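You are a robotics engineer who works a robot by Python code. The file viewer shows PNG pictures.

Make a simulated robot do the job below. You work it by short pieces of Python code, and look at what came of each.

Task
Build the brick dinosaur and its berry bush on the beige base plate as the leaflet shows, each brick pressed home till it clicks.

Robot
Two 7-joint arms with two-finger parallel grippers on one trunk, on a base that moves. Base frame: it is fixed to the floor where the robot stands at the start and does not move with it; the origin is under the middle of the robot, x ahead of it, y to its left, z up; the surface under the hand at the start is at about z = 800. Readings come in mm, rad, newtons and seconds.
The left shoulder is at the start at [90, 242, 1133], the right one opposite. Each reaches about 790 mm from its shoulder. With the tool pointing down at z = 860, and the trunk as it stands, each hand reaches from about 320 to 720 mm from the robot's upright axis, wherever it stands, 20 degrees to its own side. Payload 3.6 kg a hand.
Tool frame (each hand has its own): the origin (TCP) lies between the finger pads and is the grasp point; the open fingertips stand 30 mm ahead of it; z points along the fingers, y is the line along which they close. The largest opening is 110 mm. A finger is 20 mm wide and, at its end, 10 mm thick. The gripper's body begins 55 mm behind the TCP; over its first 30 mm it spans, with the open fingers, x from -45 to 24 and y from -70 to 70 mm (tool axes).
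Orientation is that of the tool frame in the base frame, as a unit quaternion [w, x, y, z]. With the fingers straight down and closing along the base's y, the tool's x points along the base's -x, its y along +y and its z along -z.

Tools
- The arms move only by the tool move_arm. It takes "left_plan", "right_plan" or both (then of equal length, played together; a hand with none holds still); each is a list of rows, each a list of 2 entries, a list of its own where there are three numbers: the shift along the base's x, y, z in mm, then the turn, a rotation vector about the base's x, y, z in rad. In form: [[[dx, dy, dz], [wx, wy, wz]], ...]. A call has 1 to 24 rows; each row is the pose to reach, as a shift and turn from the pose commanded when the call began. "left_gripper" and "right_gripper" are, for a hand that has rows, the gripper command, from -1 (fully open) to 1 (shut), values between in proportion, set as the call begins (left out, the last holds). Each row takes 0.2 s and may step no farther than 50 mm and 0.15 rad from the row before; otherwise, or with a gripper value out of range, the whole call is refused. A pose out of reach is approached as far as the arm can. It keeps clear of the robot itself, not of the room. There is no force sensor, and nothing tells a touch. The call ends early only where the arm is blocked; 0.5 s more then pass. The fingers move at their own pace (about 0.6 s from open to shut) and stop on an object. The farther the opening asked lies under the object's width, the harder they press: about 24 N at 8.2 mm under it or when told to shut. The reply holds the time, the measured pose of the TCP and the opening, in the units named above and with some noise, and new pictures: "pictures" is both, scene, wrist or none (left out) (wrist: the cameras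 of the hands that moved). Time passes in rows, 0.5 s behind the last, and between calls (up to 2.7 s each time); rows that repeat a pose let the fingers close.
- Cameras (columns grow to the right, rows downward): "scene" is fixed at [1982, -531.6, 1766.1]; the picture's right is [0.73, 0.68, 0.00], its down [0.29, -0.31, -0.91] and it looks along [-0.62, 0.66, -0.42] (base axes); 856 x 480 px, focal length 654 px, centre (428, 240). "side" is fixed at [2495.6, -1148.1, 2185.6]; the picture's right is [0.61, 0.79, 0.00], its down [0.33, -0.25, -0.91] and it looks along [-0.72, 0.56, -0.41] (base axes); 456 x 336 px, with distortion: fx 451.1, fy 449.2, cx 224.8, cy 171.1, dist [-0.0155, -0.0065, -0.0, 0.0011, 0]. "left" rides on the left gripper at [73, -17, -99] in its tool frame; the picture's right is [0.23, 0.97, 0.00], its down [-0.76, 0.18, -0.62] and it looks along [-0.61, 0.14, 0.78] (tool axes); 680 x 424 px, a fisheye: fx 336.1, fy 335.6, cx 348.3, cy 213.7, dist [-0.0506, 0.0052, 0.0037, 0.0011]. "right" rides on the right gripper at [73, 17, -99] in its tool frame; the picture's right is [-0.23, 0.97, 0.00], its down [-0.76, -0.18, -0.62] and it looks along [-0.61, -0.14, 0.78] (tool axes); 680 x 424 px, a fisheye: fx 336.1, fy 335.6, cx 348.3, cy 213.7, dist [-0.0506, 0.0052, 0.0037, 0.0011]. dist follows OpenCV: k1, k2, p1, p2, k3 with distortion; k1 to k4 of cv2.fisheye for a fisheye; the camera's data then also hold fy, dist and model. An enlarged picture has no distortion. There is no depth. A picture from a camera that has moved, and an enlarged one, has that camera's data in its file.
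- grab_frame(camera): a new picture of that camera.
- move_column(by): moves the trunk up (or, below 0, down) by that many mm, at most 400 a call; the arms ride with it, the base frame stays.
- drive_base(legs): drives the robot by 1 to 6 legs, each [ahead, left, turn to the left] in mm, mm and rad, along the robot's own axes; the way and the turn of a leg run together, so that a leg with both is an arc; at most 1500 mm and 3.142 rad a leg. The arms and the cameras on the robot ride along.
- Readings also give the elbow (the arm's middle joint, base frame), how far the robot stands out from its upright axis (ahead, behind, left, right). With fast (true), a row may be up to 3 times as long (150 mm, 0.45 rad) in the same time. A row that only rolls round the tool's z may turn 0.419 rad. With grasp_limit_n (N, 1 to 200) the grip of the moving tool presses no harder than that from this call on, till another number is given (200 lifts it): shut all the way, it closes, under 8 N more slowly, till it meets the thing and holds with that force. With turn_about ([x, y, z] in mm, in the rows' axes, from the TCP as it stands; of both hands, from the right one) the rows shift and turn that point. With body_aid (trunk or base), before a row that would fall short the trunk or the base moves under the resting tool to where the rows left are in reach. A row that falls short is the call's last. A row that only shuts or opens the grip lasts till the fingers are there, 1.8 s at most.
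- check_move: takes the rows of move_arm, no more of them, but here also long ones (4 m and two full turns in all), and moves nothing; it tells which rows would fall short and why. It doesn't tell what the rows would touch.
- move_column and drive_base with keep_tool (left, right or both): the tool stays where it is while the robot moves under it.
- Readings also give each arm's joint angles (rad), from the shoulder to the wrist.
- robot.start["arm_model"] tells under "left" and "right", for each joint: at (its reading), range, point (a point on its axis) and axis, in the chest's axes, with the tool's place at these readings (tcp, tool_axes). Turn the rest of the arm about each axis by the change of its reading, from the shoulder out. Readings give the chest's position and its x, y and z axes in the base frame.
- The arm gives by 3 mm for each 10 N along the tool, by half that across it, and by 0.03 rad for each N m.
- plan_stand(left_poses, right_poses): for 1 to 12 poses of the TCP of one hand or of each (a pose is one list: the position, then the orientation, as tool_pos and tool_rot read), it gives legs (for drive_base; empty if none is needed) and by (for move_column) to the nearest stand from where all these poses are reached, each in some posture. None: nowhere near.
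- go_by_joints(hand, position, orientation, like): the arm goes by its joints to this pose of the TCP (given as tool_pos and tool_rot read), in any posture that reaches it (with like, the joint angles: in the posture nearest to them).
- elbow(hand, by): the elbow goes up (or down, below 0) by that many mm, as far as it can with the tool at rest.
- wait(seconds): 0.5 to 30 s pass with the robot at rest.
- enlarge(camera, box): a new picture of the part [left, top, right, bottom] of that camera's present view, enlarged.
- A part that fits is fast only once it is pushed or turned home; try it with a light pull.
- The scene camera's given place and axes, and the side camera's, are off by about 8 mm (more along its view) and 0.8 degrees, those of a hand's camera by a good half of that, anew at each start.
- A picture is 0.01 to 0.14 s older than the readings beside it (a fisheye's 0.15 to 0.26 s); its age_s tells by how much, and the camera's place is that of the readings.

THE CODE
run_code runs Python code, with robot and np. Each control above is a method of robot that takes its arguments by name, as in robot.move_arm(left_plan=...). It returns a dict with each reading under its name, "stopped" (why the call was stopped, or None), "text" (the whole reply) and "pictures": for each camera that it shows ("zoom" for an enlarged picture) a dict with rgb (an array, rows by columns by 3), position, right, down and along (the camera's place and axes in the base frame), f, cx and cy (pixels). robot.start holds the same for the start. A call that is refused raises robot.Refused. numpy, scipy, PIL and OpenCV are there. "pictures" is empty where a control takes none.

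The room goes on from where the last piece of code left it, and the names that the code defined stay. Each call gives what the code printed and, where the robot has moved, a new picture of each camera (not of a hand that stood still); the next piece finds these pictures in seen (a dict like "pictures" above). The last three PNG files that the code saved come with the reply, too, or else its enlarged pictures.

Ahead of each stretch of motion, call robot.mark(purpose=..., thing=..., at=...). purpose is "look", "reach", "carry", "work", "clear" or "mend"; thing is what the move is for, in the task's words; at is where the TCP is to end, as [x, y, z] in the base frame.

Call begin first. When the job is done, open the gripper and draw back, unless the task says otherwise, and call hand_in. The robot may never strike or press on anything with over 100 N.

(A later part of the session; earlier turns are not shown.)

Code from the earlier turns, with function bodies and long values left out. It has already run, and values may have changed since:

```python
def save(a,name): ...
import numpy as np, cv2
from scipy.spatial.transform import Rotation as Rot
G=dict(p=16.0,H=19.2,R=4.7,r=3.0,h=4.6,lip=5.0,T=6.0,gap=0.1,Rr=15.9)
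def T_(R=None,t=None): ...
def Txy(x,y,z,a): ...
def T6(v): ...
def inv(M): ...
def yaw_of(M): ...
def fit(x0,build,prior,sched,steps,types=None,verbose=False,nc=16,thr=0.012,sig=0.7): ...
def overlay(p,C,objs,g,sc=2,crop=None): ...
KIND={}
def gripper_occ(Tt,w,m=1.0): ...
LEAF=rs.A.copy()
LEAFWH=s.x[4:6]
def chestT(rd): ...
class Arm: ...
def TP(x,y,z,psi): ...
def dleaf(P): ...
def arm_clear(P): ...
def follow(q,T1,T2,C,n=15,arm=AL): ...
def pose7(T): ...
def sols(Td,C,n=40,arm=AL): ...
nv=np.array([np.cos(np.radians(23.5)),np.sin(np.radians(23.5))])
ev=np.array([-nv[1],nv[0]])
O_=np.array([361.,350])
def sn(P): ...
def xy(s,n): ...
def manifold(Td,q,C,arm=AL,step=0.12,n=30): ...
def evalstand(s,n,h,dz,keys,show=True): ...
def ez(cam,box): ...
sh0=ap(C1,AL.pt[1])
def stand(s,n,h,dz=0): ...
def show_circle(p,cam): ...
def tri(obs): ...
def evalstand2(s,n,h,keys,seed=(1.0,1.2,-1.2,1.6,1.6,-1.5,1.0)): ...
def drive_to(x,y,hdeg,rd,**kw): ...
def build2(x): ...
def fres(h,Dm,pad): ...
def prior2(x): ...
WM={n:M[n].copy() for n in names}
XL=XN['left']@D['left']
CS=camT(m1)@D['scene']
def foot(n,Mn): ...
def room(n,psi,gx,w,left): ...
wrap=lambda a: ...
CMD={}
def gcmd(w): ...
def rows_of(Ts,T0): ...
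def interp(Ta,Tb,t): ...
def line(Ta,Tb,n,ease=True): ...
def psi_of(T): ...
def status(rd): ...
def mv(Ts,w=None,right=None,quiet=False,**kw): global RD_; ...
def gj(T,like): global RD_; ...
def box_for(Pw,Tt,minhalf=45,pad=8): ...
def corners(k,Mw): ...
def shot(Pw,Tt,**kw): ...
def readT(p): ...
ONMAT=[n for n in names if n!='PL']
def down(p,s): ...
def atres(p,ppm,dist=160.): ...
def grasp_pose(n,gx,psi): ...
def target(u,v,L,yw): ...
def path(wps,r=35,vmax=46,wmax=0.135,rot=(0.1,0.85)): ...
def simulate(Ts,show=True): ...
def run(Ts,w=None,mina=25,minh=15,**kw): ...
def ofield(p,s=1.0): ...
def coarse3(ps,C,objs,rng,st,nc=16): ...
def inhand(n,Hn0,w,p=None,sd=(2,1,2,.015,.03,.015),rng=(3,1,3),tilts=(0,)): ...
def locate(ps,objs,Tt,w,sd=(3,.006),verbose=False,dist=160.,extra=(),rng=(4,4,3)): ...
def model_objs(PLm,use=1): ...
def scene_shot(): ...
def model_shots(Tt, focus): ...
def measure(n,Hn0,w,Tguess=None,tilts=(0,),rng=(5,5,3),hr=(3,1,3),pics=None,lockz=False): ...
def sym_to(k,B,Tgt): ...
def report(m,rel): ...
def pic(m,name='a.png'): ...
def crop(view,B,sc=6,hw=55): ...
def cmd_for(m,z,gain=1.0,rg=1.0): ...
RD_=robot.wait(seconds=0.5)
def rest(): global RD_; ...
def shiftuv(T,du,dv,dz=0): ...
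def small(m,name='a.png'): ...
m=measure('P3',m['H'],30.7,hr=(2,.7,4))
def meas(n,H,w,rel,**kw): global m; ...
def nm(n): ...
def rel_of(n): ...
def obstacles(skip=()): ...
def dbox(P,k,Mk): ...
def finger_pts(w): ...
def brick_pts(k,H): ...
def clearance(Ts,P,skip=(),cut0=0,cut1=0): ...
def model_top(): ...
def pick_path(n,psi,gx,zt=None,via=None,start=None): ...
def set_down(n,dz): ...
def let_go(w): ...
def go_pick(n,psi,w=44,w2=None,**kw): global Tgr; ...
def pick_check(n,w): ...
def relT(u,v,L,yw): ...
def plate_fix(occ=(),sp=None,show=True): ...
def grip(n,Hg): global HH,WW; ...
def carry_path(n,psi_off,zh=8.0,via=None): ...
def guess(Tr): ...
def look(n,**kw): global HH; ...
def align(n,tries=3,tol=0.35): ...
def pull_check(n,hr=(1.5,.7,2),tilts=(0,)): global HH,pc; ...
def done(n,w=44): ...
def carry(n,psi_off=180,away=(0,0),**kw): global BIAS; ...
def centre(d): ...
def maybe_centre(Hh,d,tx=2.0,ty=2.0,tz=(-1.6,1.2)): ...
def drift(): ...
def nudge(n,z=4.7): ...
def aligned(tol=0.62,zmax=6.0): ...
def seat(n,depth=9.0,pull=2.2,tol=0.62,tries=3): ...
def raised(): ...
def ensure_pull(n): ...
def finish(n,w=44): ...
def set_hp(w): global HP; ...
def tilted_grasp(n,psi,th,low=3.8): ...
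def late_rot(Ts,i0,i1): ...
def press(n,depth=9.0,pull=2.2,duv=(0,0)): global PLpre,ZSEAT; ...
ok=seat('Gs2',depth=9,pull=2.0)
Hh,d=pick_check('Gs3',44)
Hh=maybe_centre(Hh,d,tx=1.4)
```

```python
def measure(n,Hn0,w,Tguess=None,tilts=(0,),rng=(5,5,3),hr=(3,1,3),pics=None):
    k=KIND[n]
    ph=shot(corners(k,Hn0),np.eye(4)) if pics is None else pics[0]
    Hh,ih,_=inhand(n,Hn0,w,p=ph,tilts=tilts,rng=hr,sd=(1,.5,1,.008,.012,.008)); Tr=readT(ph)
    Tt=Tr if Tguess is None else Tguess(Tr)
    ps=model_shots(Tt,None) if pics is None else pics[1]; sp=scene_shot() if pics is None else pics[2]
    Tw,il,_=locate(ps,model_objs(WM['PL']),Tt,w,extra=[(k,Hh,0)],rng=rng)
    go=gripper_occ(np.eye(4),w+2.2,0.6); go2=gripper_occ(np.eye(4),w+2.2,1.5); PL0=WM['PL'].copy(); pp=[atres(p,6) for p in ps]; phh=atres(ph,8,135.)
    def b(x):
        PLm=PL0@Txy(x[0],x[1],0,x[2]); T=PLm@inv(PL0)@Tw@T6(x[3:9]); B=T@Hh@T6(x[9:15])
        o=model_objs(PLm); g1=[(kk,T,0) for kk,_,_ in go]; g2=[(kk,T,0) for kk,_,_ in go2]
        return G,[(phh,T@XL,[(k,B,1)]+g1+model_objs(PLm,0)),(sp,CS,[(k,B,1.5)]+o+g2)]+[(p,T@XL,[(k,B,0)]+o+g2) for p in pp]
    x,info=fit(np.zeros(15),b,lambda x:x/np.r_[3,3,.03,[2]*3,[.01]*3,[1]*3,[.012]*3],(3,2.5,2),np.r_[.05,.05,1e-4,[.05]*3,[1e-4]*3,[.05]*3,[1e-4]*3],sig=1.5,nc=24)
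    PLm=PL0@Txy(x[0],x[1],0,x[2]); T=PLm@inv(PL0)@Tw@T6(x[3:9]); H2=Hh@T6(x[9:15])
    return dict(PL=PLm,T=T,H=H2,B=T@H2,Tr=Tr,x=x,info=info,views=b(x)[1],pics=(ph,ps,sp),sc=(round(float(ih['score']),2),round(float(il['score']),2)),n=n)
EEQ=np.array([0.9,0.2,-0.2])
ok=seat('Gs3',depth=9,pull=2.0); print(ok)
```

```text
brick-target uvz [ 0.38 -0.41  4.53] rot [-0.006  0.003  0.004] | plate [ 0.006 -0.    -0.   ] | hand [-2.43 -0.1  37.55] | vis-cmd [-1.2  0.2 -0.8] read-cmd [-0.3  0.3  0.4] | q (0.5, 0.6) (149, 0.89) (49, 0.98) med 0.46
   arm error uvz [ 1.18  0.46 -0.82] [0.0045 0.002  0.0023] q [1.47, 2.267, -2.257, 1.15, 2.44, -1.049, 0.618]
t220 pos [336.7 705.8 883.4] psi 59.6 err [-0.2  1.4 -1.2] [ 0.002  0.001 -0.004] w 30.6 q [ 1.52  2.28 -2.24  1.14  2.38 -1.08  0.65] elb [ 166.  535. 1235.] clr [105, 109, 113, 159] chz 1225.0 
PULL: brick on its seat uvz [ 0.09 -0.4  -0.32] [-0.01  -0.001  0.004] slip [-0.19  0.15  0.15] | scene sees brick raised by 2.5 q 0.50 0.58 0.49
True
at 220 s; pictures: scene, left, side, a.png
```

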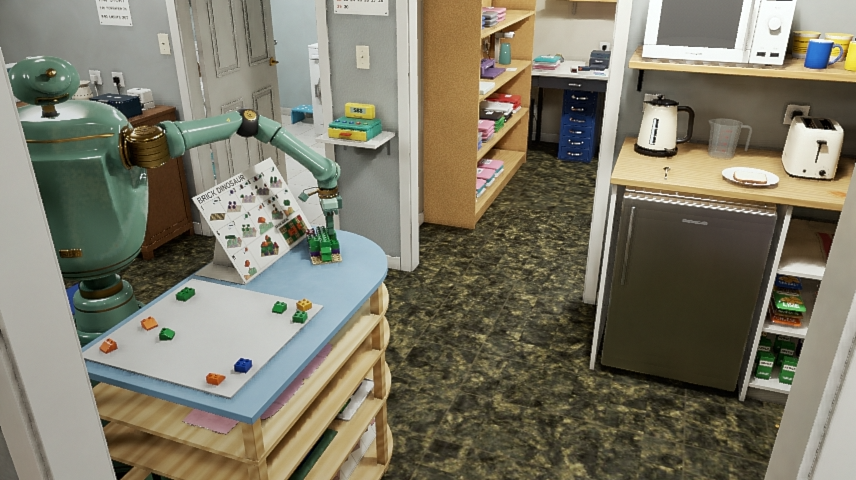

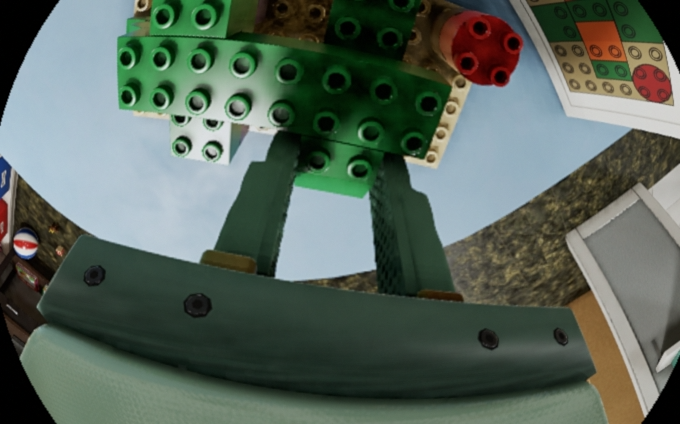

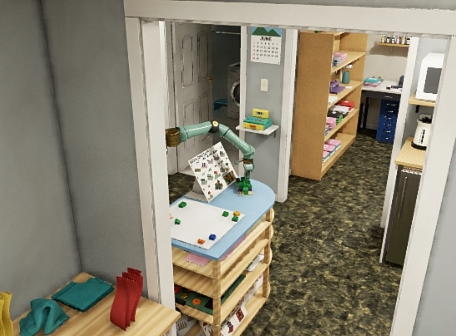

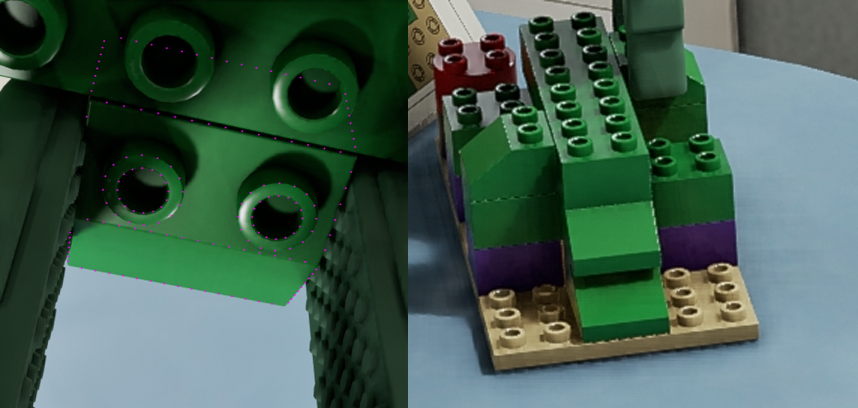

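```python
finish('Gs3',44)
go_pick('Gs4',-67,via=[[480,520,925]]); rest()
Hh,d=pick_check('Gs4',44); Hh=maybe_centre(Hh,d,tx=1.4)
grip('Gs4',Hh); print('grasp in brick',inv(HH)[:3,3].round(1))
BIAS=np.array([1.0,0.0,-0.3])
carry('Gs4',psi_off=90,zh=8.5,away=(0,3.5)); look('Gs4'); pic(m,'b.png')
```

```text
opening 43.4
finger clearance (5.1, 'L8', 0)
sim rows 21 ok True arm clr 86 hand clr 110 q [ 1.32  1.57 -1.83  1.55  1.89 -1.1  -0.22]
t226 pos [573.3 335.1 845.4] psi -66.6 err [ 0.8  1.6 -0.5] [ 0.003  0.005 -0.   ] w 43.4 q [ 1.27  1.57 -1.79  1.54  1.89 -1.1  -0.22] elb [ 370.  450. 1204.] clr [86, 97, 191, 220] chz 1224.6 
brick in tool, off by [-1.8 -0.  -0.1] [ 0.    -0.012  0.003] score 0.70 {(0, 0): (209, 0.9)}
gripped 30.6 seat [-2.54 -0.19 36.59] score 0.66 {(0, 0): (198, 0.89)}
grasp in brick [ 2.1 -0.2 36.6]
plate moved [ 1.01 -1.07] 0.0006 score 0.56 at [348.1 663.9] 149.5 [0.88, 0.79, 0.84, 0.86, 0.86, 1.0, 0.91, 0.83, 0.92, 0.89, 0.95, 0.86, 0.91]
clearance fingers (6.9, 'L8', 12) brick (3.7, 'L8', 12)
sim rows 14 ok True arm clr 77 hand clr 60 q [ 1.58  2.54 -2.1   1.52  2.03 -1.17 -2.19]
t230 pos [306.3 652.1 891.5] psi -120.3 err [1.5 0.9 1.6] [ 0.003 -0.001 -0.002] w 30.6 q [ 1.45  2.47 -2.15  1.52  2.13 -1.01 -2.26] elb [ 114.  532. 1260.] clr [112, 129, 98, 120] chz 1225.6 
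 brick-target uvz [-0.34  4.51  8.99] rot [0.011 0.001 0.004] | plate [-0.023  0.058  0.001] | hand [-2.73 -0.05 36.71] | vis-cmd [-1.1 -0.6  0.3] read-cmd [0.8 1.8 1.3] | q (0.7, 0.66) (168, 0.89) (40, 0.7) med 0.42
   arm error uvz [0.67 1.11 0.32] [-0.0054 -0.0019  0.0024] q [1.45, 2.47, -2.155, 1.518, 2.128, -1.012, -2.264]
at 231 s; pictures: scene, left, side, a.png, b.png
```

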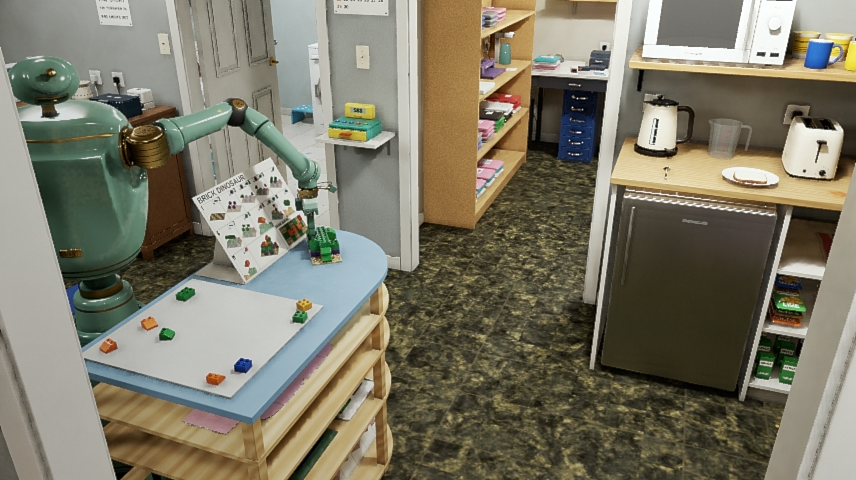

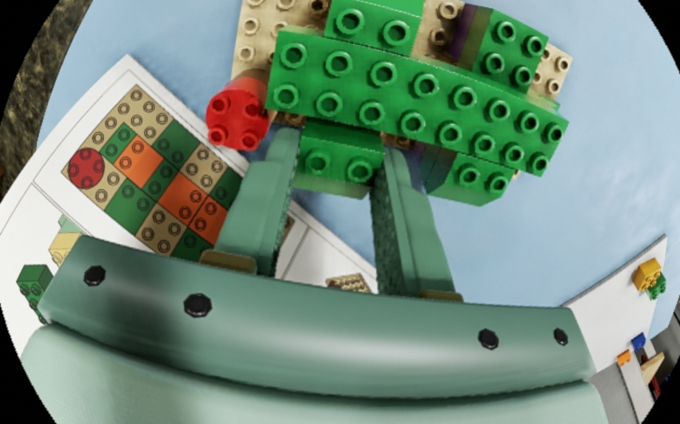

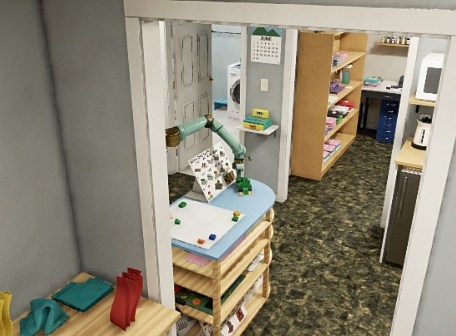

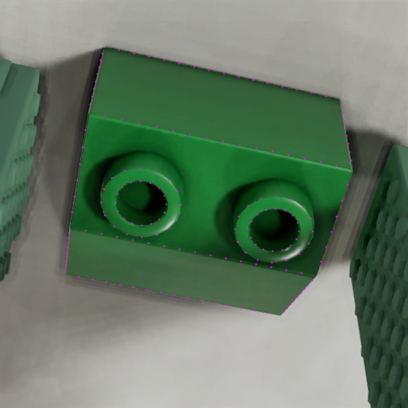

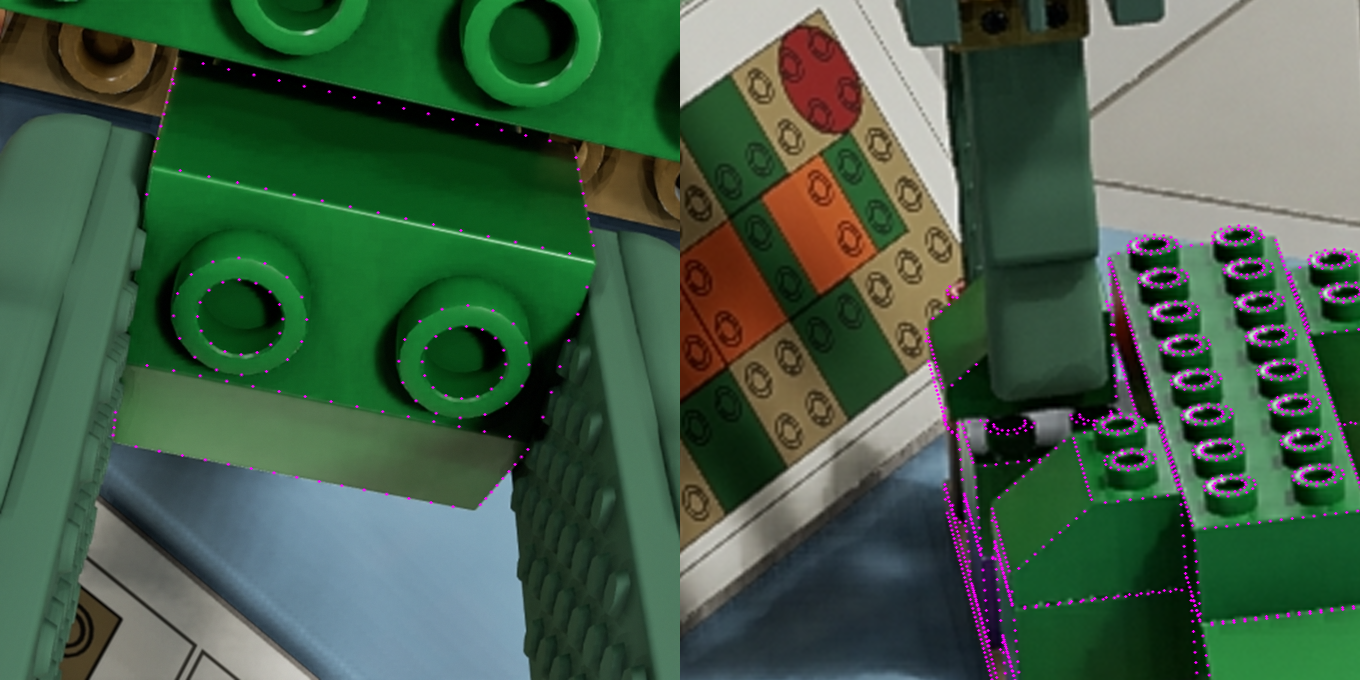

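```python
ok=seat('Gs4',depth=9,pull=2.0); print(ok)
```

```text
brick-target uvz [-0.3   2.01  4.32] rot [0.013 0.003 0.005] | plate [ 0.003 -0.024 -0.001] | hand [-3.    0.07 37.06] | vis-cmd [-1.6 -1.5  0.2] read-cmd [0.6 0.5 0.4] | q (0.6, 0.65) (153, 0.88) (41, 0.8) med 0.42
   arm error uvz [0.59 2.13 0.15] [-0.0056 -0.002   0.0017] q [1.468, 2.459, -2.168, 1.497, 2.128, -1.014, -2.272]
 brick-target uvz [0.34 0.36 4.31] rot [0.011 0.002 0.005] | plate [0.014 0.012 0.   ] | hand [-2.73 -0.01 36.74] | vis-cmd [-1.9 -1.3 -0.7] read-cmd [1.  0.8 1. ] | q (0.56, 0.65) (149, 0.91) (40, 0.72) med 0.41
   arm error uvz [ 0.97  2.08 -0.66] [-0.0056 -0.0019  0.0022] q [1.47, 2.457, -2.166, 1.489, 2.131, -1.018, -2.276]
t235 pos [308.8 657.3 883.5] psi -120.3 err [ 1.5  1.5 -0.2] [ 0.004 -0.002 -0.002] w 30.6 q [ 1.48  2.45 -2.17  1.48  2.13 -1.02 -2.28] elb [ 116.  530. 1253.] clr [111, 124, 95, 120] chz 1225.5 
PULL: brick on its seat uvz [-0.02  0.39 -0.23] [0.009 0.001 0.006] slip [ 0.08 -0.02 -0.2 ] | scene sees brick raised by 1.4 q 0.57 0.58 0.62
True
at 235 s; pictures: scene, left, side, a.png
```

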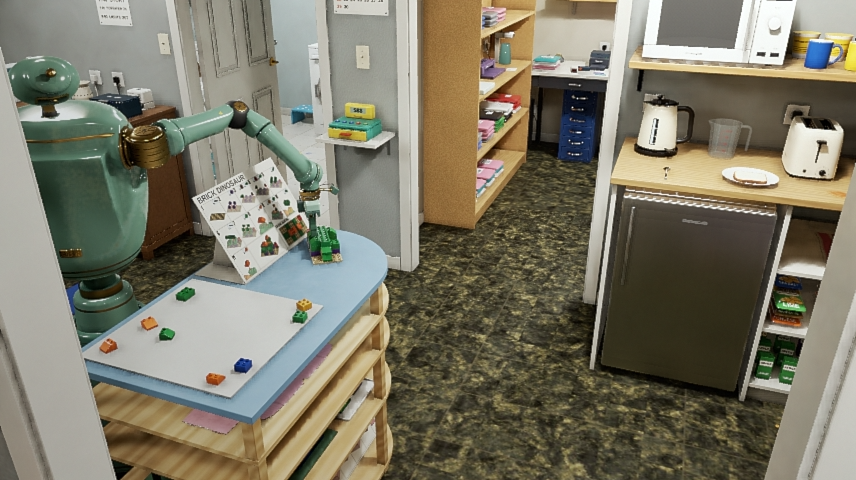

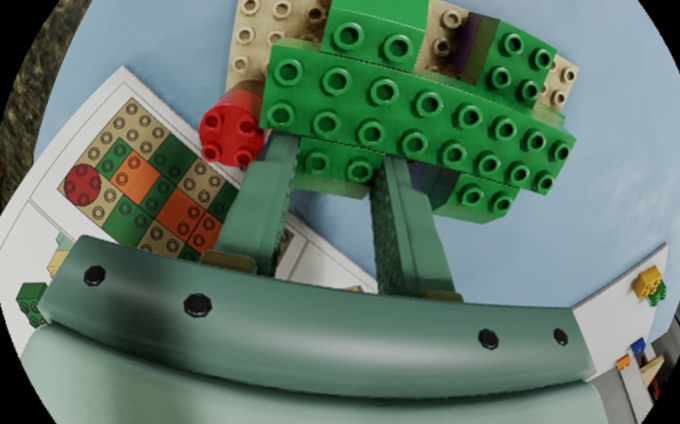

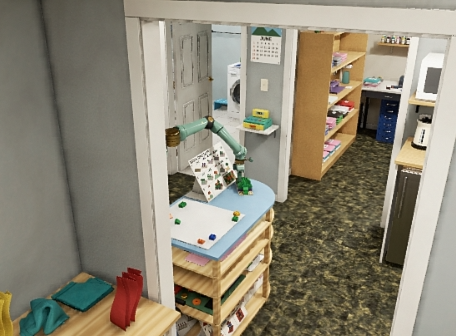

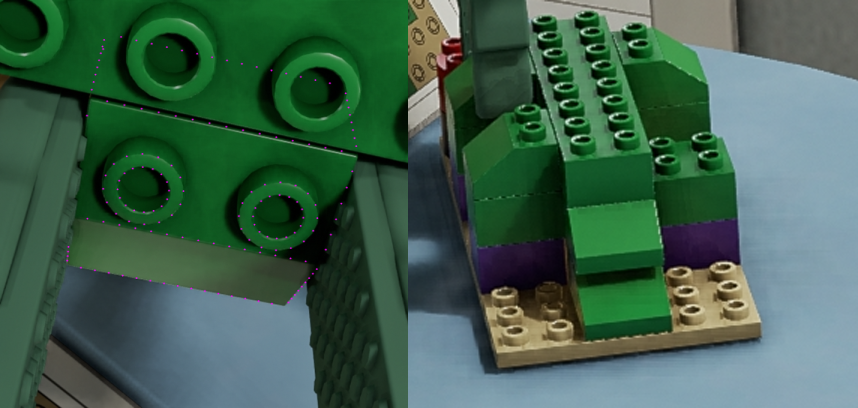

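```python
finish('Gs4',44)
go_pick('Gs1',-133); rest()
Hh,d=pick_check('Gs1',44); Hh=maybe_centre(Hh,d,tx=1.4)
grip('Gs1',Hh); print('grasp in brick',inv(HH)[:3,3].round(1))
BIAS=np.array([1.0,1.0,-0.3]); EEQ=np.array([0.9,1.2,-0.2])
carry('Gs1',psi_off=90,zh=8.5,away=(0,-3.3)); look('Gs1'); pic(m,'b.png')
```

```text
opening 44.5
finger clearance (3.5, 'L8', 0)
sim rows 20 ok True arm clr 63 hand clr 70 q [ 1.08  1.02 -1.41  1.85  1.62 -1.57 -0.32]
t241 pos [473.   46.1 845.6] psi -132.5 err [ 1.2  0.3 -0.3] [ 0.003 -0.001 -0.005] w 44.5 q [ 1.08  1.02 -1.41  1.85  1.63 -1.57 -0.32] elb [ 437.  321. 1119.] clr [63, 69, 163, 283] chz 1225.1 
brick in tool, off by [-0.8 -1.   0.7] [-0.003  0.002  0.007] score 0.70 {(0, 0): (199, 0.82)}
gripped 30.7 seat [ 1.69 -0.04 38.15] score 0.65 {(0, 0): (199, 0.76)}
grasp in brick [ 1.6  0.1 38.2]
plate moved [ 0.4  -1.86] -0.0017 score 0.55 at [348.6 665.7] 149.5 [0.87, 0.79, 0.84, 0.76, 0.95, 0.92, 0.88, 0.83, 0.91, 0.76, 0.93, 0.9, 0.9, 0.9]
clearance fingers (8.5, 'L8', 17) brick (4.2, 'L6b', 17)
sim rows 19 ok True arm clr 65 hand clr 91 q [ 1.49  2.19 -2.17  1.16  2.35 -1.12 -2.34]
t246 pos [396.3 679.6 890.6] psi -120.9 err [ 1.6  0.9 -0.9] [-0.002  0.003  0.004] w 30.7 q [ 1.51  2.19 -2.17  1.16  2.33 -1.12 -2.34] elb [ 198.  532. 1237.] clr [104, 110, 132, 200] chz 1226.9 
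 brick-target uvz [-0.47 -3.83  8.54] rot [ 0.004  0.004 -0.002] | plate [ 0.087 -0.057 -0.   ] | hand [ 1.55 -0.09 37.88] | vis-cmd [-0.8 -0.2 -0.5] read-cmd [1.2 3.3 0.5] | q (0.64, 0.59) (159, 0.93) (67, 0.94) med 0.44
   arm error uvz [ 0.62  0.6  -0.54] [-0.0081  0.0016 -0.0048] q [1.511, 2.189, -2.168, 1.159, 2.33, -1.119, -2.335]
at 246 s; pictures: scene, left, side, a.png, b.png
```

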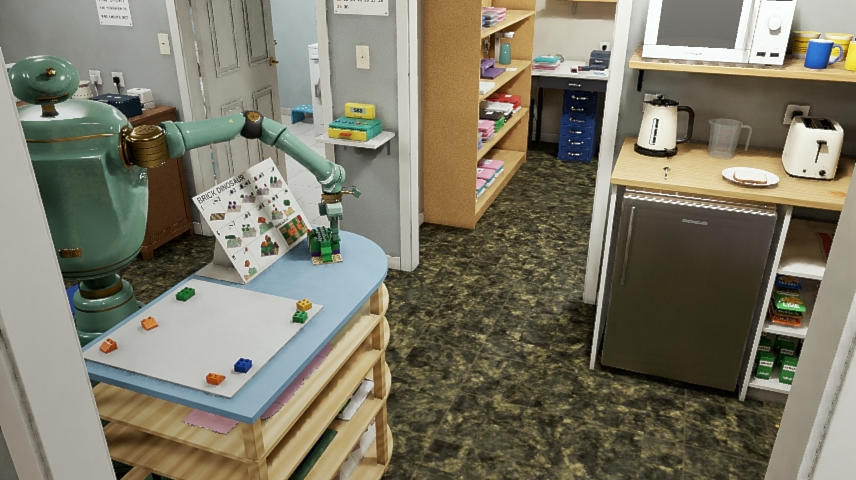

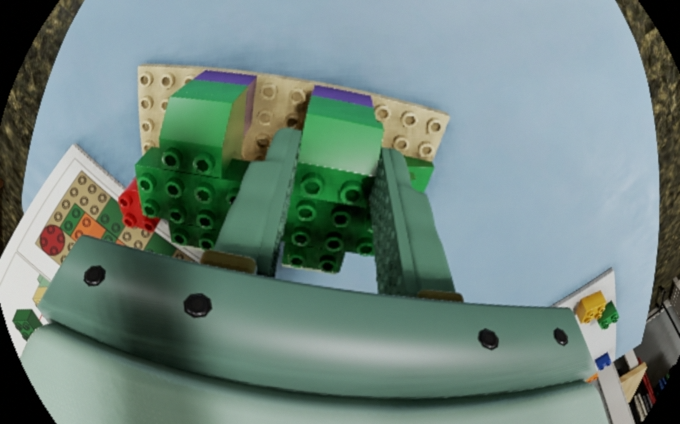

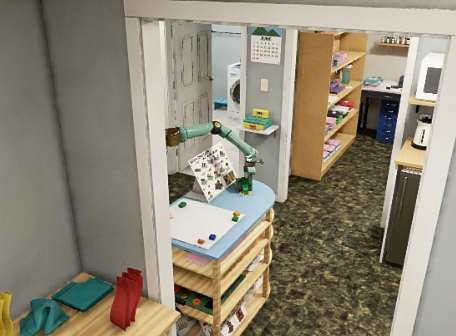

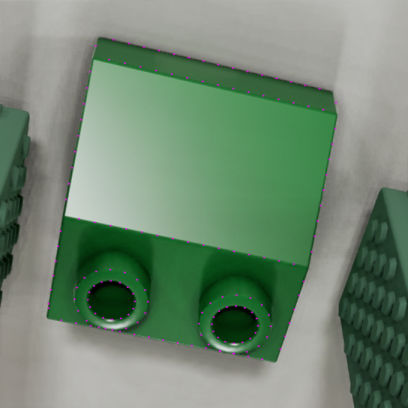

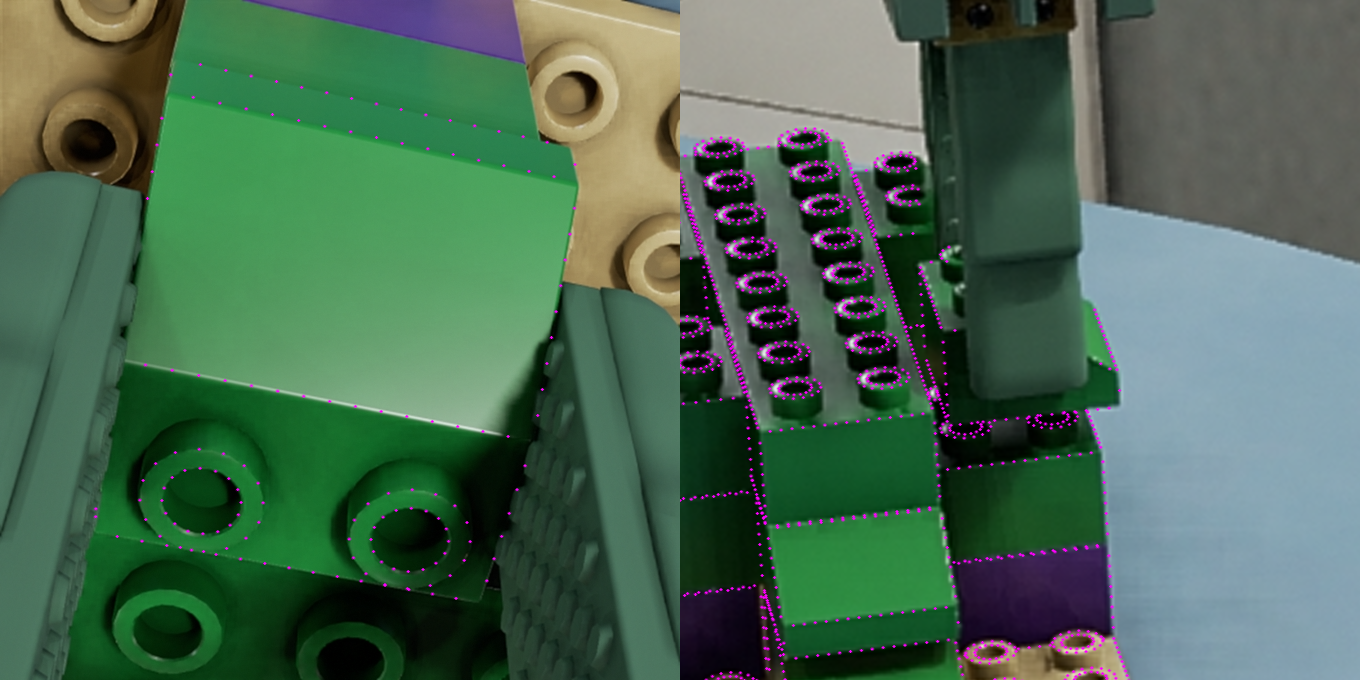

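```python
def nudge(n,z=4.7):
    d=m['d']+0.7*drift()
    mv([shiftuv(CMD['left'],-0.97*d[0],-0.97*d[1],z-d[2])],quiet=True); rest(); look(n)
ok=seat('Gs1',depth=9,pull=2.0); print(ok)
```

```text
brick-target uvz [1.09 0.44 4.72] rot [0.008 0.003 0.001] | plate [-0.035  0.451 -0.003] | hand [ 1.55 -0.09 37.75] | vis-cmd [-2.3 -0.7 -0.6] read-cmd [-0.5  2.7  1.1] | q (0.7, 0.62) (159, 0.94) (44, 1.0) med 0.43
   arm error uvz [ 1.64  1.79 -0.58] [-0.0074  0.0015 -0.0041] q [1.51, 2.197, -2.176, 1.183, 2.316, -1.1, -2.33]
 brick-target uvz [ 0.27 -0.99  4.77] rot [0.007 0.003 0.002] | plate [ 0.032 -0.002  0.   ] | hand [ 1.48 -0.1  37.91] | vis-cmd [-1.8  0.4 -0.3] read-cmd [0.5 2.4 0.4] | q (0.69, 0.6) (159, 0.96) (51, 0.94) med 0.43
   arm error uvz [ 1.75  0.61 -0.28] [-0.0077  0.0015 -0.0043] q [1.513, 2.194, -2.176, 1.175, 2.32, -1.103, -2.332]
 brick-target uvz [0.3  0.31 4.25] rot [0.007 0.002 0.001] | plate [ 0.005  0.005 -0.   ] | hand [ 1.49 -0.09 37.84] | vis-cmd [-2.2  0.  -0.8] read-cmd [1.6 3.6 0.7] | q (0.7, 0.59) (160, 0.96) (46, 0.98) med 0.43
   arm error uvz [ 1.89  1.08 -0.79] [-0.0077  0.0013 -0.0041] q [1.511, 2.196, -2.178, 1.182, 2.316, -1.1, -2.328]
t252 pos [393.6 676.8 884.3] psi -120.9 err [ 0.3  1.8 -0.5] [-0.003  0.001  0.004] w 30.7 q [ 1.52  2.19 -2.19  1.17  2.32 -1.1  -2.33] elb [ 197.  534. 1235.] clr [103, 109, 129, 195] chz 1226.8 
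PULL: brick on its seat uvz [-0.27  1.11 -1.09] [0.019 0.009 0.006] slip [-0.84  0.25  0.99] | scene sees brick raised by 1.3 q 0.64 0.56 0.52
False
at 252 s; pictures: scene, left, side, a.png
```

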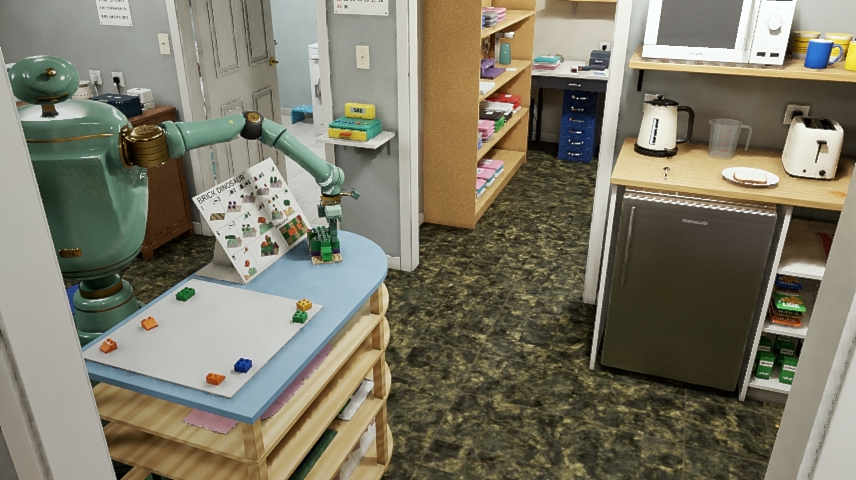

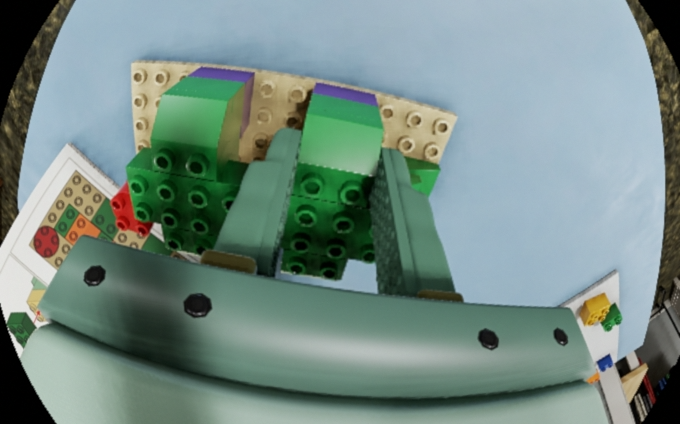

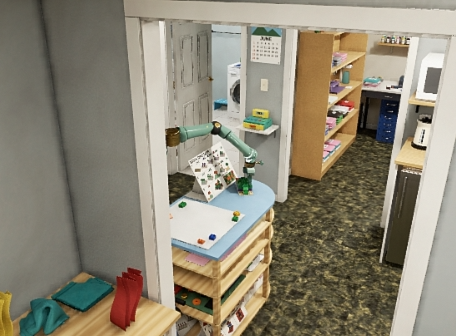

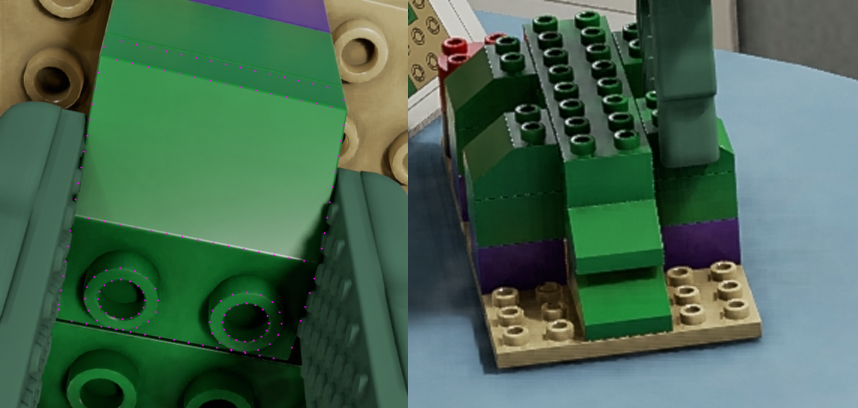

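```python
HH=m['H']; B=pc['B']@inv(inhand('Gs1',HH,WW,p=pc['ph'],rng=(1.5,.7,2))[0])@HH
print('with the seat as before the press',(WM['PL'][:3,:3].T@(B[:3,3]-m['Tg'][:3,3])).round(2))
pc['B']=B; print('raised',raised())
finish('Gs1',44)
go_pick('O1',-84); rest()
Hh,d=pick_check('O1',44)
sp=scene_shot(); plate_fix(sp=sp); save(overlay(sp,CS,model_objs(WM['PL']),G,3)[550:1300,700:1700],'b.png')
```

```text
with the seat as before the press [-0.02  0.27 -0.09]
raised 1.9050577276080958
opening 43.5
finger clearance (5.9, 'Gs1', 0)
sim rows 22 ok True arm clr 61 hand clr 75 q [ 1.06  0.63 -1.32  1.7   1.62 -1.8   0.81]
t258 pos [416.5 -79.2 846.1] psi -83.4 err [-0.5 -0.5  0.2] [ 0.    -0.003 -0.003] w 43.5 q [ 1.08  0.64 -1.35  1.7   1.63 -1.78  0.81] elb [ 432.  211. 1077.] clr [61, 68, 163, 365] chz 1225.3 
brick in tool, off by [-0.3  0.3  0.7] [ 0.    -0.01   0.007] score 0.69 {(0, 0): (210, 0.88)}
plate moved [-0.19  0.4 ] 0.0012 score 0.54 at [348.3 665. ] 149.3 [0.88, 0.76, 0.8, 0.86, 0.92, 0.83, 0.89, 0.86, 0.87, 0.7, 0.95, 0.89, 0.93, 0.91, 0.97]
at 259 s; pictures: scene, left, side, a.png, b.png
```

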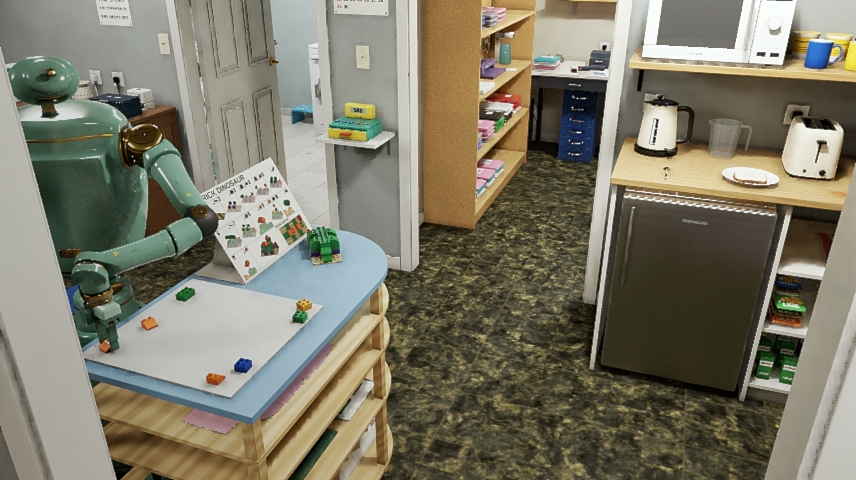

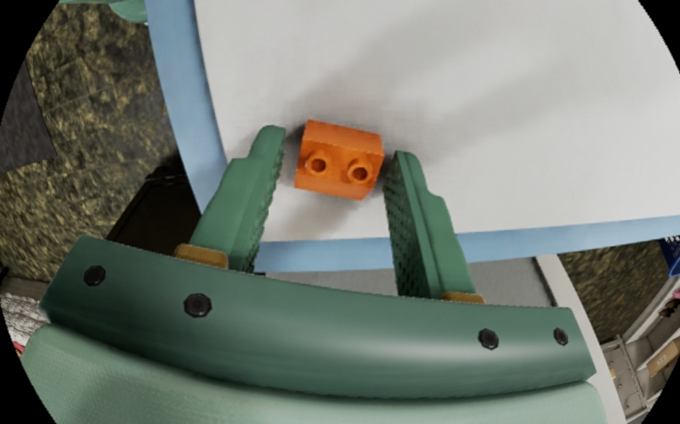

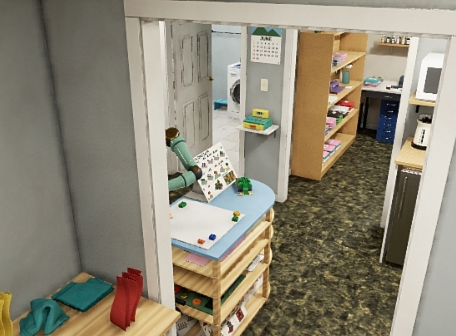

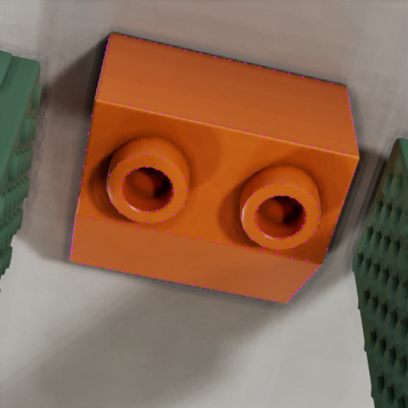

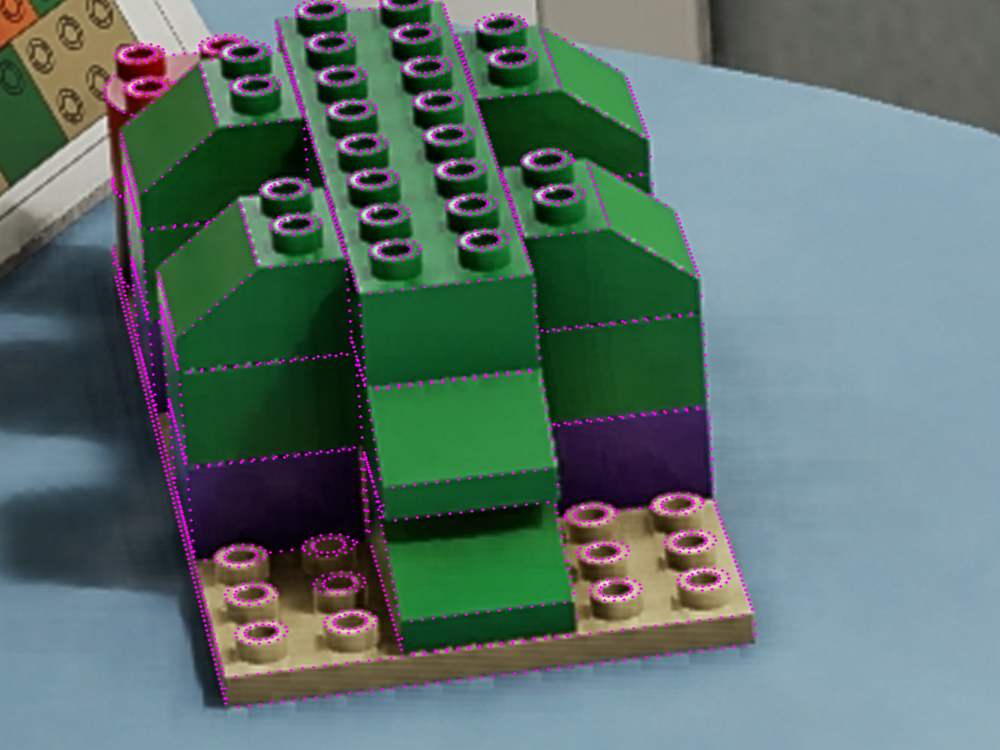

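```python
def pull_check(n,hr=(1.0,.7,2),tilts=(0,)):
    global HH,pc
    k=KIND[n]; ph=shot(corners(k,HH),np.eye(4)); H2,ih,v=inhand(n,HH,WW,p=ph,rng=hr,tilts=tilts,sd=(.3,.3,1,.006,.01,.006))
    Tg=m['Tg']; Tt=T_(t=[0,0,0.7])@Tg@inv(H2); ps=model_shots(None,None)
    Tw,il,views=locate(ps,model_objs(WM['PL']),Tt,WW,extra=[(k,H2,0)],rng=(2,2,4),sd=(3,.02))
    B=Tw@H2; Rp=WM['PL'][:3,:3].T; d=Rp@(B[:3,3]-Tg[:3,3]); r=Rp@Rot.from_matrix(B[:3,:3]@Tg[:3,:3].T).as_rotvec()
    sp=scene_shot(); occ=gripper_occ(Tw,WW+2,1.5)
    sh,sc=coarse3([sp],CS,[(k,B,1)]+model_objs(WM['PL'],0)+occ,(0,2,4),(1,.2,.2))
    print('PULL: brick on its seat uvz',d.round(2),r.round(3),'slip',(H2[:3,3]-HH[:3,3]).round(2),'| scene sees brick raised by',(B[2,3]+sh[2]-Tg[2,3]).round(1),'q %.2f %.2f %.2f'%(ih['score'],il['score'],sc))
    HH=H2; pc=dict(d=d,r=r,ph=ph,sp=sp,B=B,views=views,ps=ps)
    a=cv2.resize(overlay(*v,G,1),(570,570),interpolation=cv2.INTER_AREA); b=cv2.resize(sp['rgb'][60:440,250:550],None,fx=1.5,fy=1.5,interpolation=cv2.INTER_CUBIC)
    save(np.hstack([a,b]),'a.png')
    return d[2]<0.6 and np.abs(d[:2]).max()<0.8
Hh=maybe_centre(Hh,d); grip('O1',Hh); print('grasp in brick',inv(HH)[:3,3].round(1))
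BIAS=np.array([1.1,0.0,-0.3]); EEQ=np.array([1.0,0.3,-0.2])
carry('O1',zh=8.5); look('O1'); small(m,'b.png')
ok=seat('O1',depth=9,pull=2.0); print(ok)
```

```text
gripped 30.8 seat [-4.23 -0.26 38.61] score 0.66 {(0, 0): (199, 0.89)}
grasp in brick [ 3.8 -0.2 38.7]
plate moved [-0.01  0.  ] 0.0001 score 0.54 at [348.3 665. ] 149.3 [0.89, 0.76, 0.84, 0.76, 0.91, 0.92, 0.9, 0.85, 0.87, 0.72, 0.94, 0.89, 0.93, 0.91, 0.96]
clearance fingers (12.9, 'Gs2', 19) brick (4.1, 'L8', 19)
sim rows 21 ok True arm clr 64 hand clr 82 q [ 1.29  2.27 -2.08  1.41  2.33 -1.   -0.71]
t264 pos [371.9 652.2 912.7] psi -30.1 err [-1.4  1.8  1.5] [ 0.001  0.004 -0.002] w 30.8 q [ 1.29  2.28 -2.08  1.41  2.34 -1.   -0.71] elb [ 179.  529. 1281.] clr [112, 130, 152, 182] chz 1225.4 
 brick-target uvz [1.95 1.02 8.73] rot [0.003 0.006 0.002] | plate [ 0.029  0.041 -0.   ] | hand [-4.22 -0.22 38.69] | vis-cmd [-3.   0.5  0. ] read-cmd [-3.1  1.6  0.9] | q (0.65, 0.6) (169, 0.87) (151, 0.86) med 0.45
   arm error uvz [2.84 1.09 0.04] [ 0.0006 -0.006   0.0014] q [1.286, 2.278, -2.082, 1.414, 2.335, -0.993, -0.71]
 brick-target uvz [-0.    1.07  4.17] rot [0.001 0.004 0.005] | plate [ 0.082 -0.034  0.   ] | hand [-4.03 -0.22 38.49] | vis-cmd [-3.  -0.5 -0.7] read-cmd [-3.2  0.6  0.3] | q (0.66, 0.61) (168, 0.9) (150, 0.87) med 0.43
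   arm error uvz [ 2.31  1.93 -0.73] [ 0.0005 -0.0063  0.0019] q [1.297, 2.265, -2.094, 1.405, 2.332, -0.986, -0.71]
 brick-target uvz [-0.65 -0.03  4.79] rot [0.002 0.004 0.004] | plate [-0.028 -0.025 -0.   ] | hand [-4.04 -0.21 38.46] | vis-cmd [-2.  -0.6 -0.6] read-cmd [-2.7 -0.6 -0.7] | q (0.67, 0.62) (168, 0.88) (150, 0.83) med 0.45
   arm error uvz [ 1.4   1.54 -0.57] [ 0.0006 -0.006   0.0018] q [1.297, 2.264, -2.093, 1.4, 2.335, -0.991, -0.71]
 brick-target uvz [-0.49 -0.72  4.37] rot [-0.     0.004  0.006] | plate [-0.014  0.006 -0.   ] | hand [-4.   -0.15 38.38] | vis-cmd [-1.  -0.2 -0.9] read-cmd [-1.8 -0.3 -1.1] | q (0.66, 0.6) (168, 0.91) (150, 0.89) med 0.45
   arm error uvz [ 0.8   0.66 -0.91] [ 0.0004 -0.0061  0.0019] q [1.3, 2.262, -2.094, 1.396, 2.337, -0.991, -0.712]
None
at 268 s; pictures: scene, left, side, b.png
```

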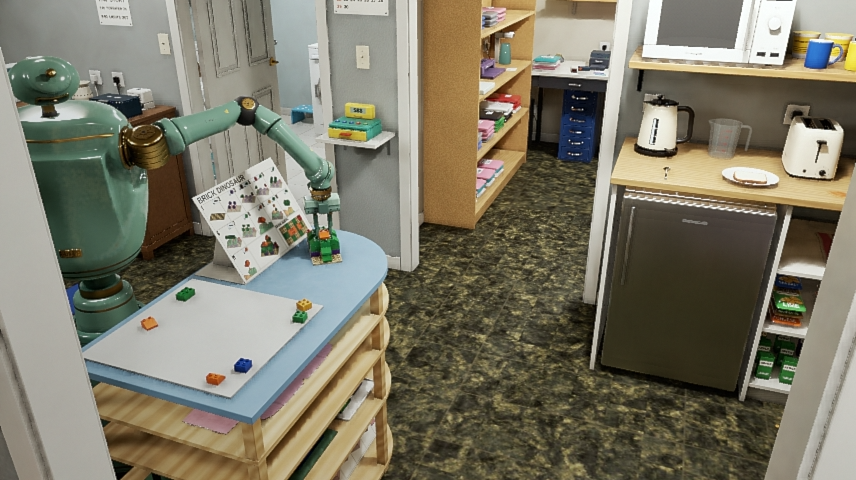

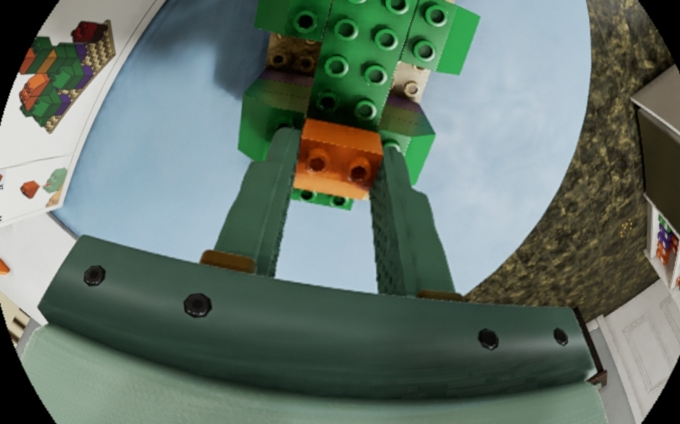

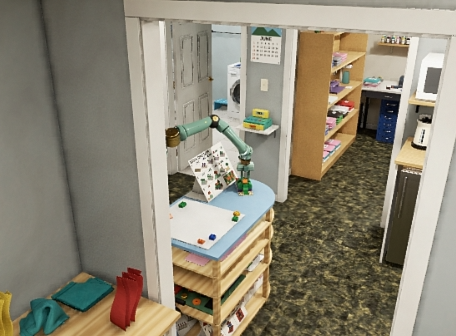

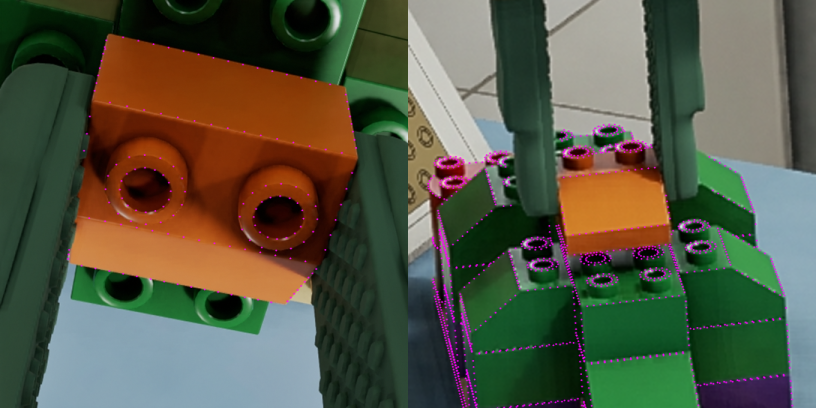

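```python
def press(n,depth=9.0,pull=2.2,duv=(0,0)):
    global ZSEAT,PLpre
    T0=CMD['left']; z0=m['d'][2]; ZSEAT=T0[2,3]-z0; PLpre=WM['PL'].copy()
    zs=([max(min(z0,4.8),z0-0.6)] if max(abs(duv[0]),abs(duv[1]))>0.3 and z0>3.9 else [])+[z0-1.4,0.5,-0.5*depth,-depth,-depth,-0.45*depth,pull]
    robot.mark(purpose='work',thing=nm(n),at=[float(T0[0,3]),float(T0[1,3]),float(ZSEAT)])
    mv([shiftuv(T0,duv[0],duv[1],z-z0) for z in zs]); rest()
ok=seat('O1',depth=9,pull=2.0,tol=0.9); print(ok)
```

```text
t270 pos [373.9 650.9 905.4] psi -30.1 err [ 0.1 -0.   0.7] [ 0.002  0.001 -0.002] w 30.8 q [ 1.31  2.26 -2.1   1.39  2.34 -0.99 -0.72] elb [ 183.  531. 1275.] clr [111, 128, 149, 181] chz 1225.3 
PULL: brick on its seat uvz [-0.28  0.03 -0.12] [0.002 0.007 0.005] slip [-0.24 -0.03 -0.69] | scene sees brick raised by 2.1 q 0.67 0.60 0.60
True
at 271 s; pictures: scene, side, a.png
```

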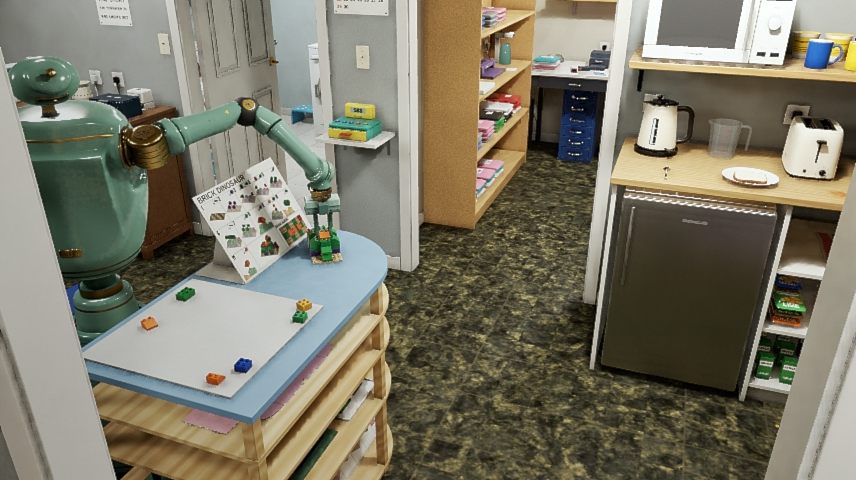

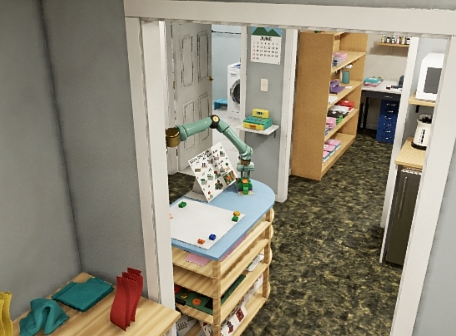

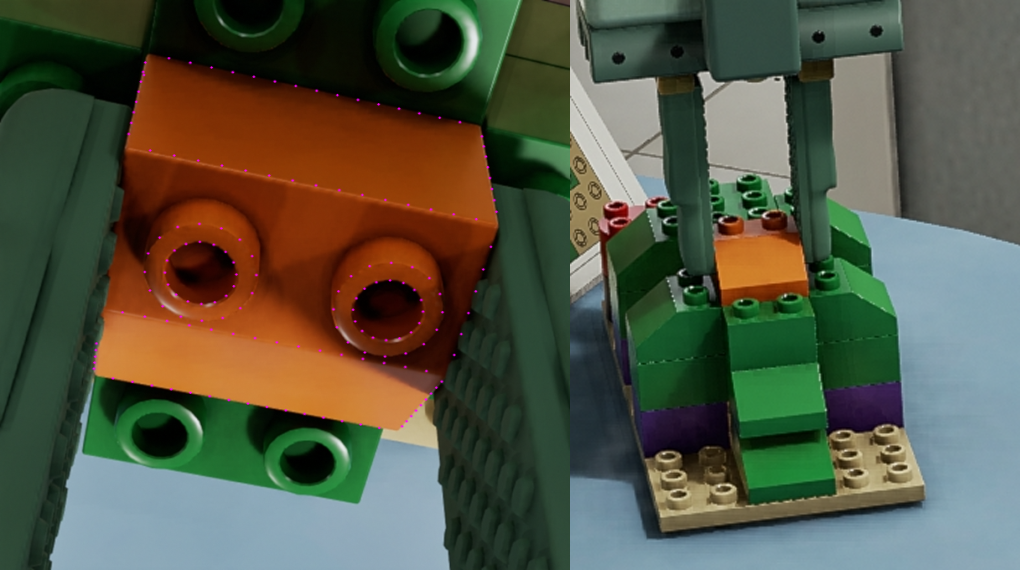

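```python
for n in ONMAT+['PL']: print(n,KIND.get(n),WM[n][:3,3].round(1),round(np.degrees(yaw_of(WM[n])),1),sn(WM[n][:3,3]).round(0))
print(RD_['text'])
```

```text
O2 ('slope', 2, 2) [390.1  39.2 808.3] -176.7 [-297.  -97.]
Y ('brick', 2, 2) [613.  387.8 808.3] 2.1 [-66. 246.]
G22 ('brick', 2, 2) [656.8 341.3 808.3] 30.7 [-126.  268.]
BL ('brick', 2, 2) [740.3 111.4 808.3] 27.6 [-370.  253.]
O3 ('slope', 2, 2) [734.4  40.9 808.3] -64.7 [-432.  219.]
B23 ('brick', 3, 2) [311.6 185.  808.3] -65.7 [-132. -111.]
PL ('plate', 12, 6) [348.3 665.  799.7] 149.3 [294. 114.]
clock: 270.6
left_tool_pos: [374.0, 651.2, 905.2]
left_tool_rot: [-0.001, 0.26, 0.966, -0.001]
left_width: 30.8
left_joint angles: [1.309, 2.26, -2.103, 1.391, 2.335, -0.988, -0.717]
left_elbow: [182.9, 531.1, 1274.6]
right_tool_pos: [142.5, -252.1, 1219.9]
right_tool_rot: [-0.001, 0.555, 0.832, 0.0]
right_width: 109.9
right_joint angles: [2.393, 0.668, -1.723, 2.065, -1.569, 1.922, -1.909]
right_elbow: [-93.7, -412.7, 1389.8]
trunk travel left (down, up): [-339.0, 424.0]
robot x, y, heading: [-42.6, 73.1, -0.678]
stands out: [408.0, 325.0, 772.0, 477.0]
chest position: [-10.5, 47.3, 1225.4]
chest axes: [[0.7736, -0.6232, -0.115], [0.6273, 0.7788, -0.0003], [0.0898, -0.0719, 0.9934]]
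at 271 s; pictures: none, as the robot has not moved
```

```python
print(ev,nv,O_,sh0)
print(LEAF,LEAFWH)
p=robot.grab_frame(camera='scene')['pictures']['scene']
save(cv2.resize(p['rgb'],None,fx=1.5,fy=1.5,interpolation=cv2.INTER_CUBIC),'a.png')
```

```text
[-0.39874907  0.91706007] [0.91706007 0.39874907] [361. 350.] [  60.90086682  241.49874206 1224.18242567]
[[ -0.39828024  -0.4538136    0.79713617 360.64979199]
 [  0.91726378  -0.19704799   0.34612026 350.24141645]
 [  0.           0.869037     0.4947471  805.        ]
 [  0.           0.           0.           1.        ]] [418.84552123 301.2168244 ]
at 271 s; pictures: a.png
```

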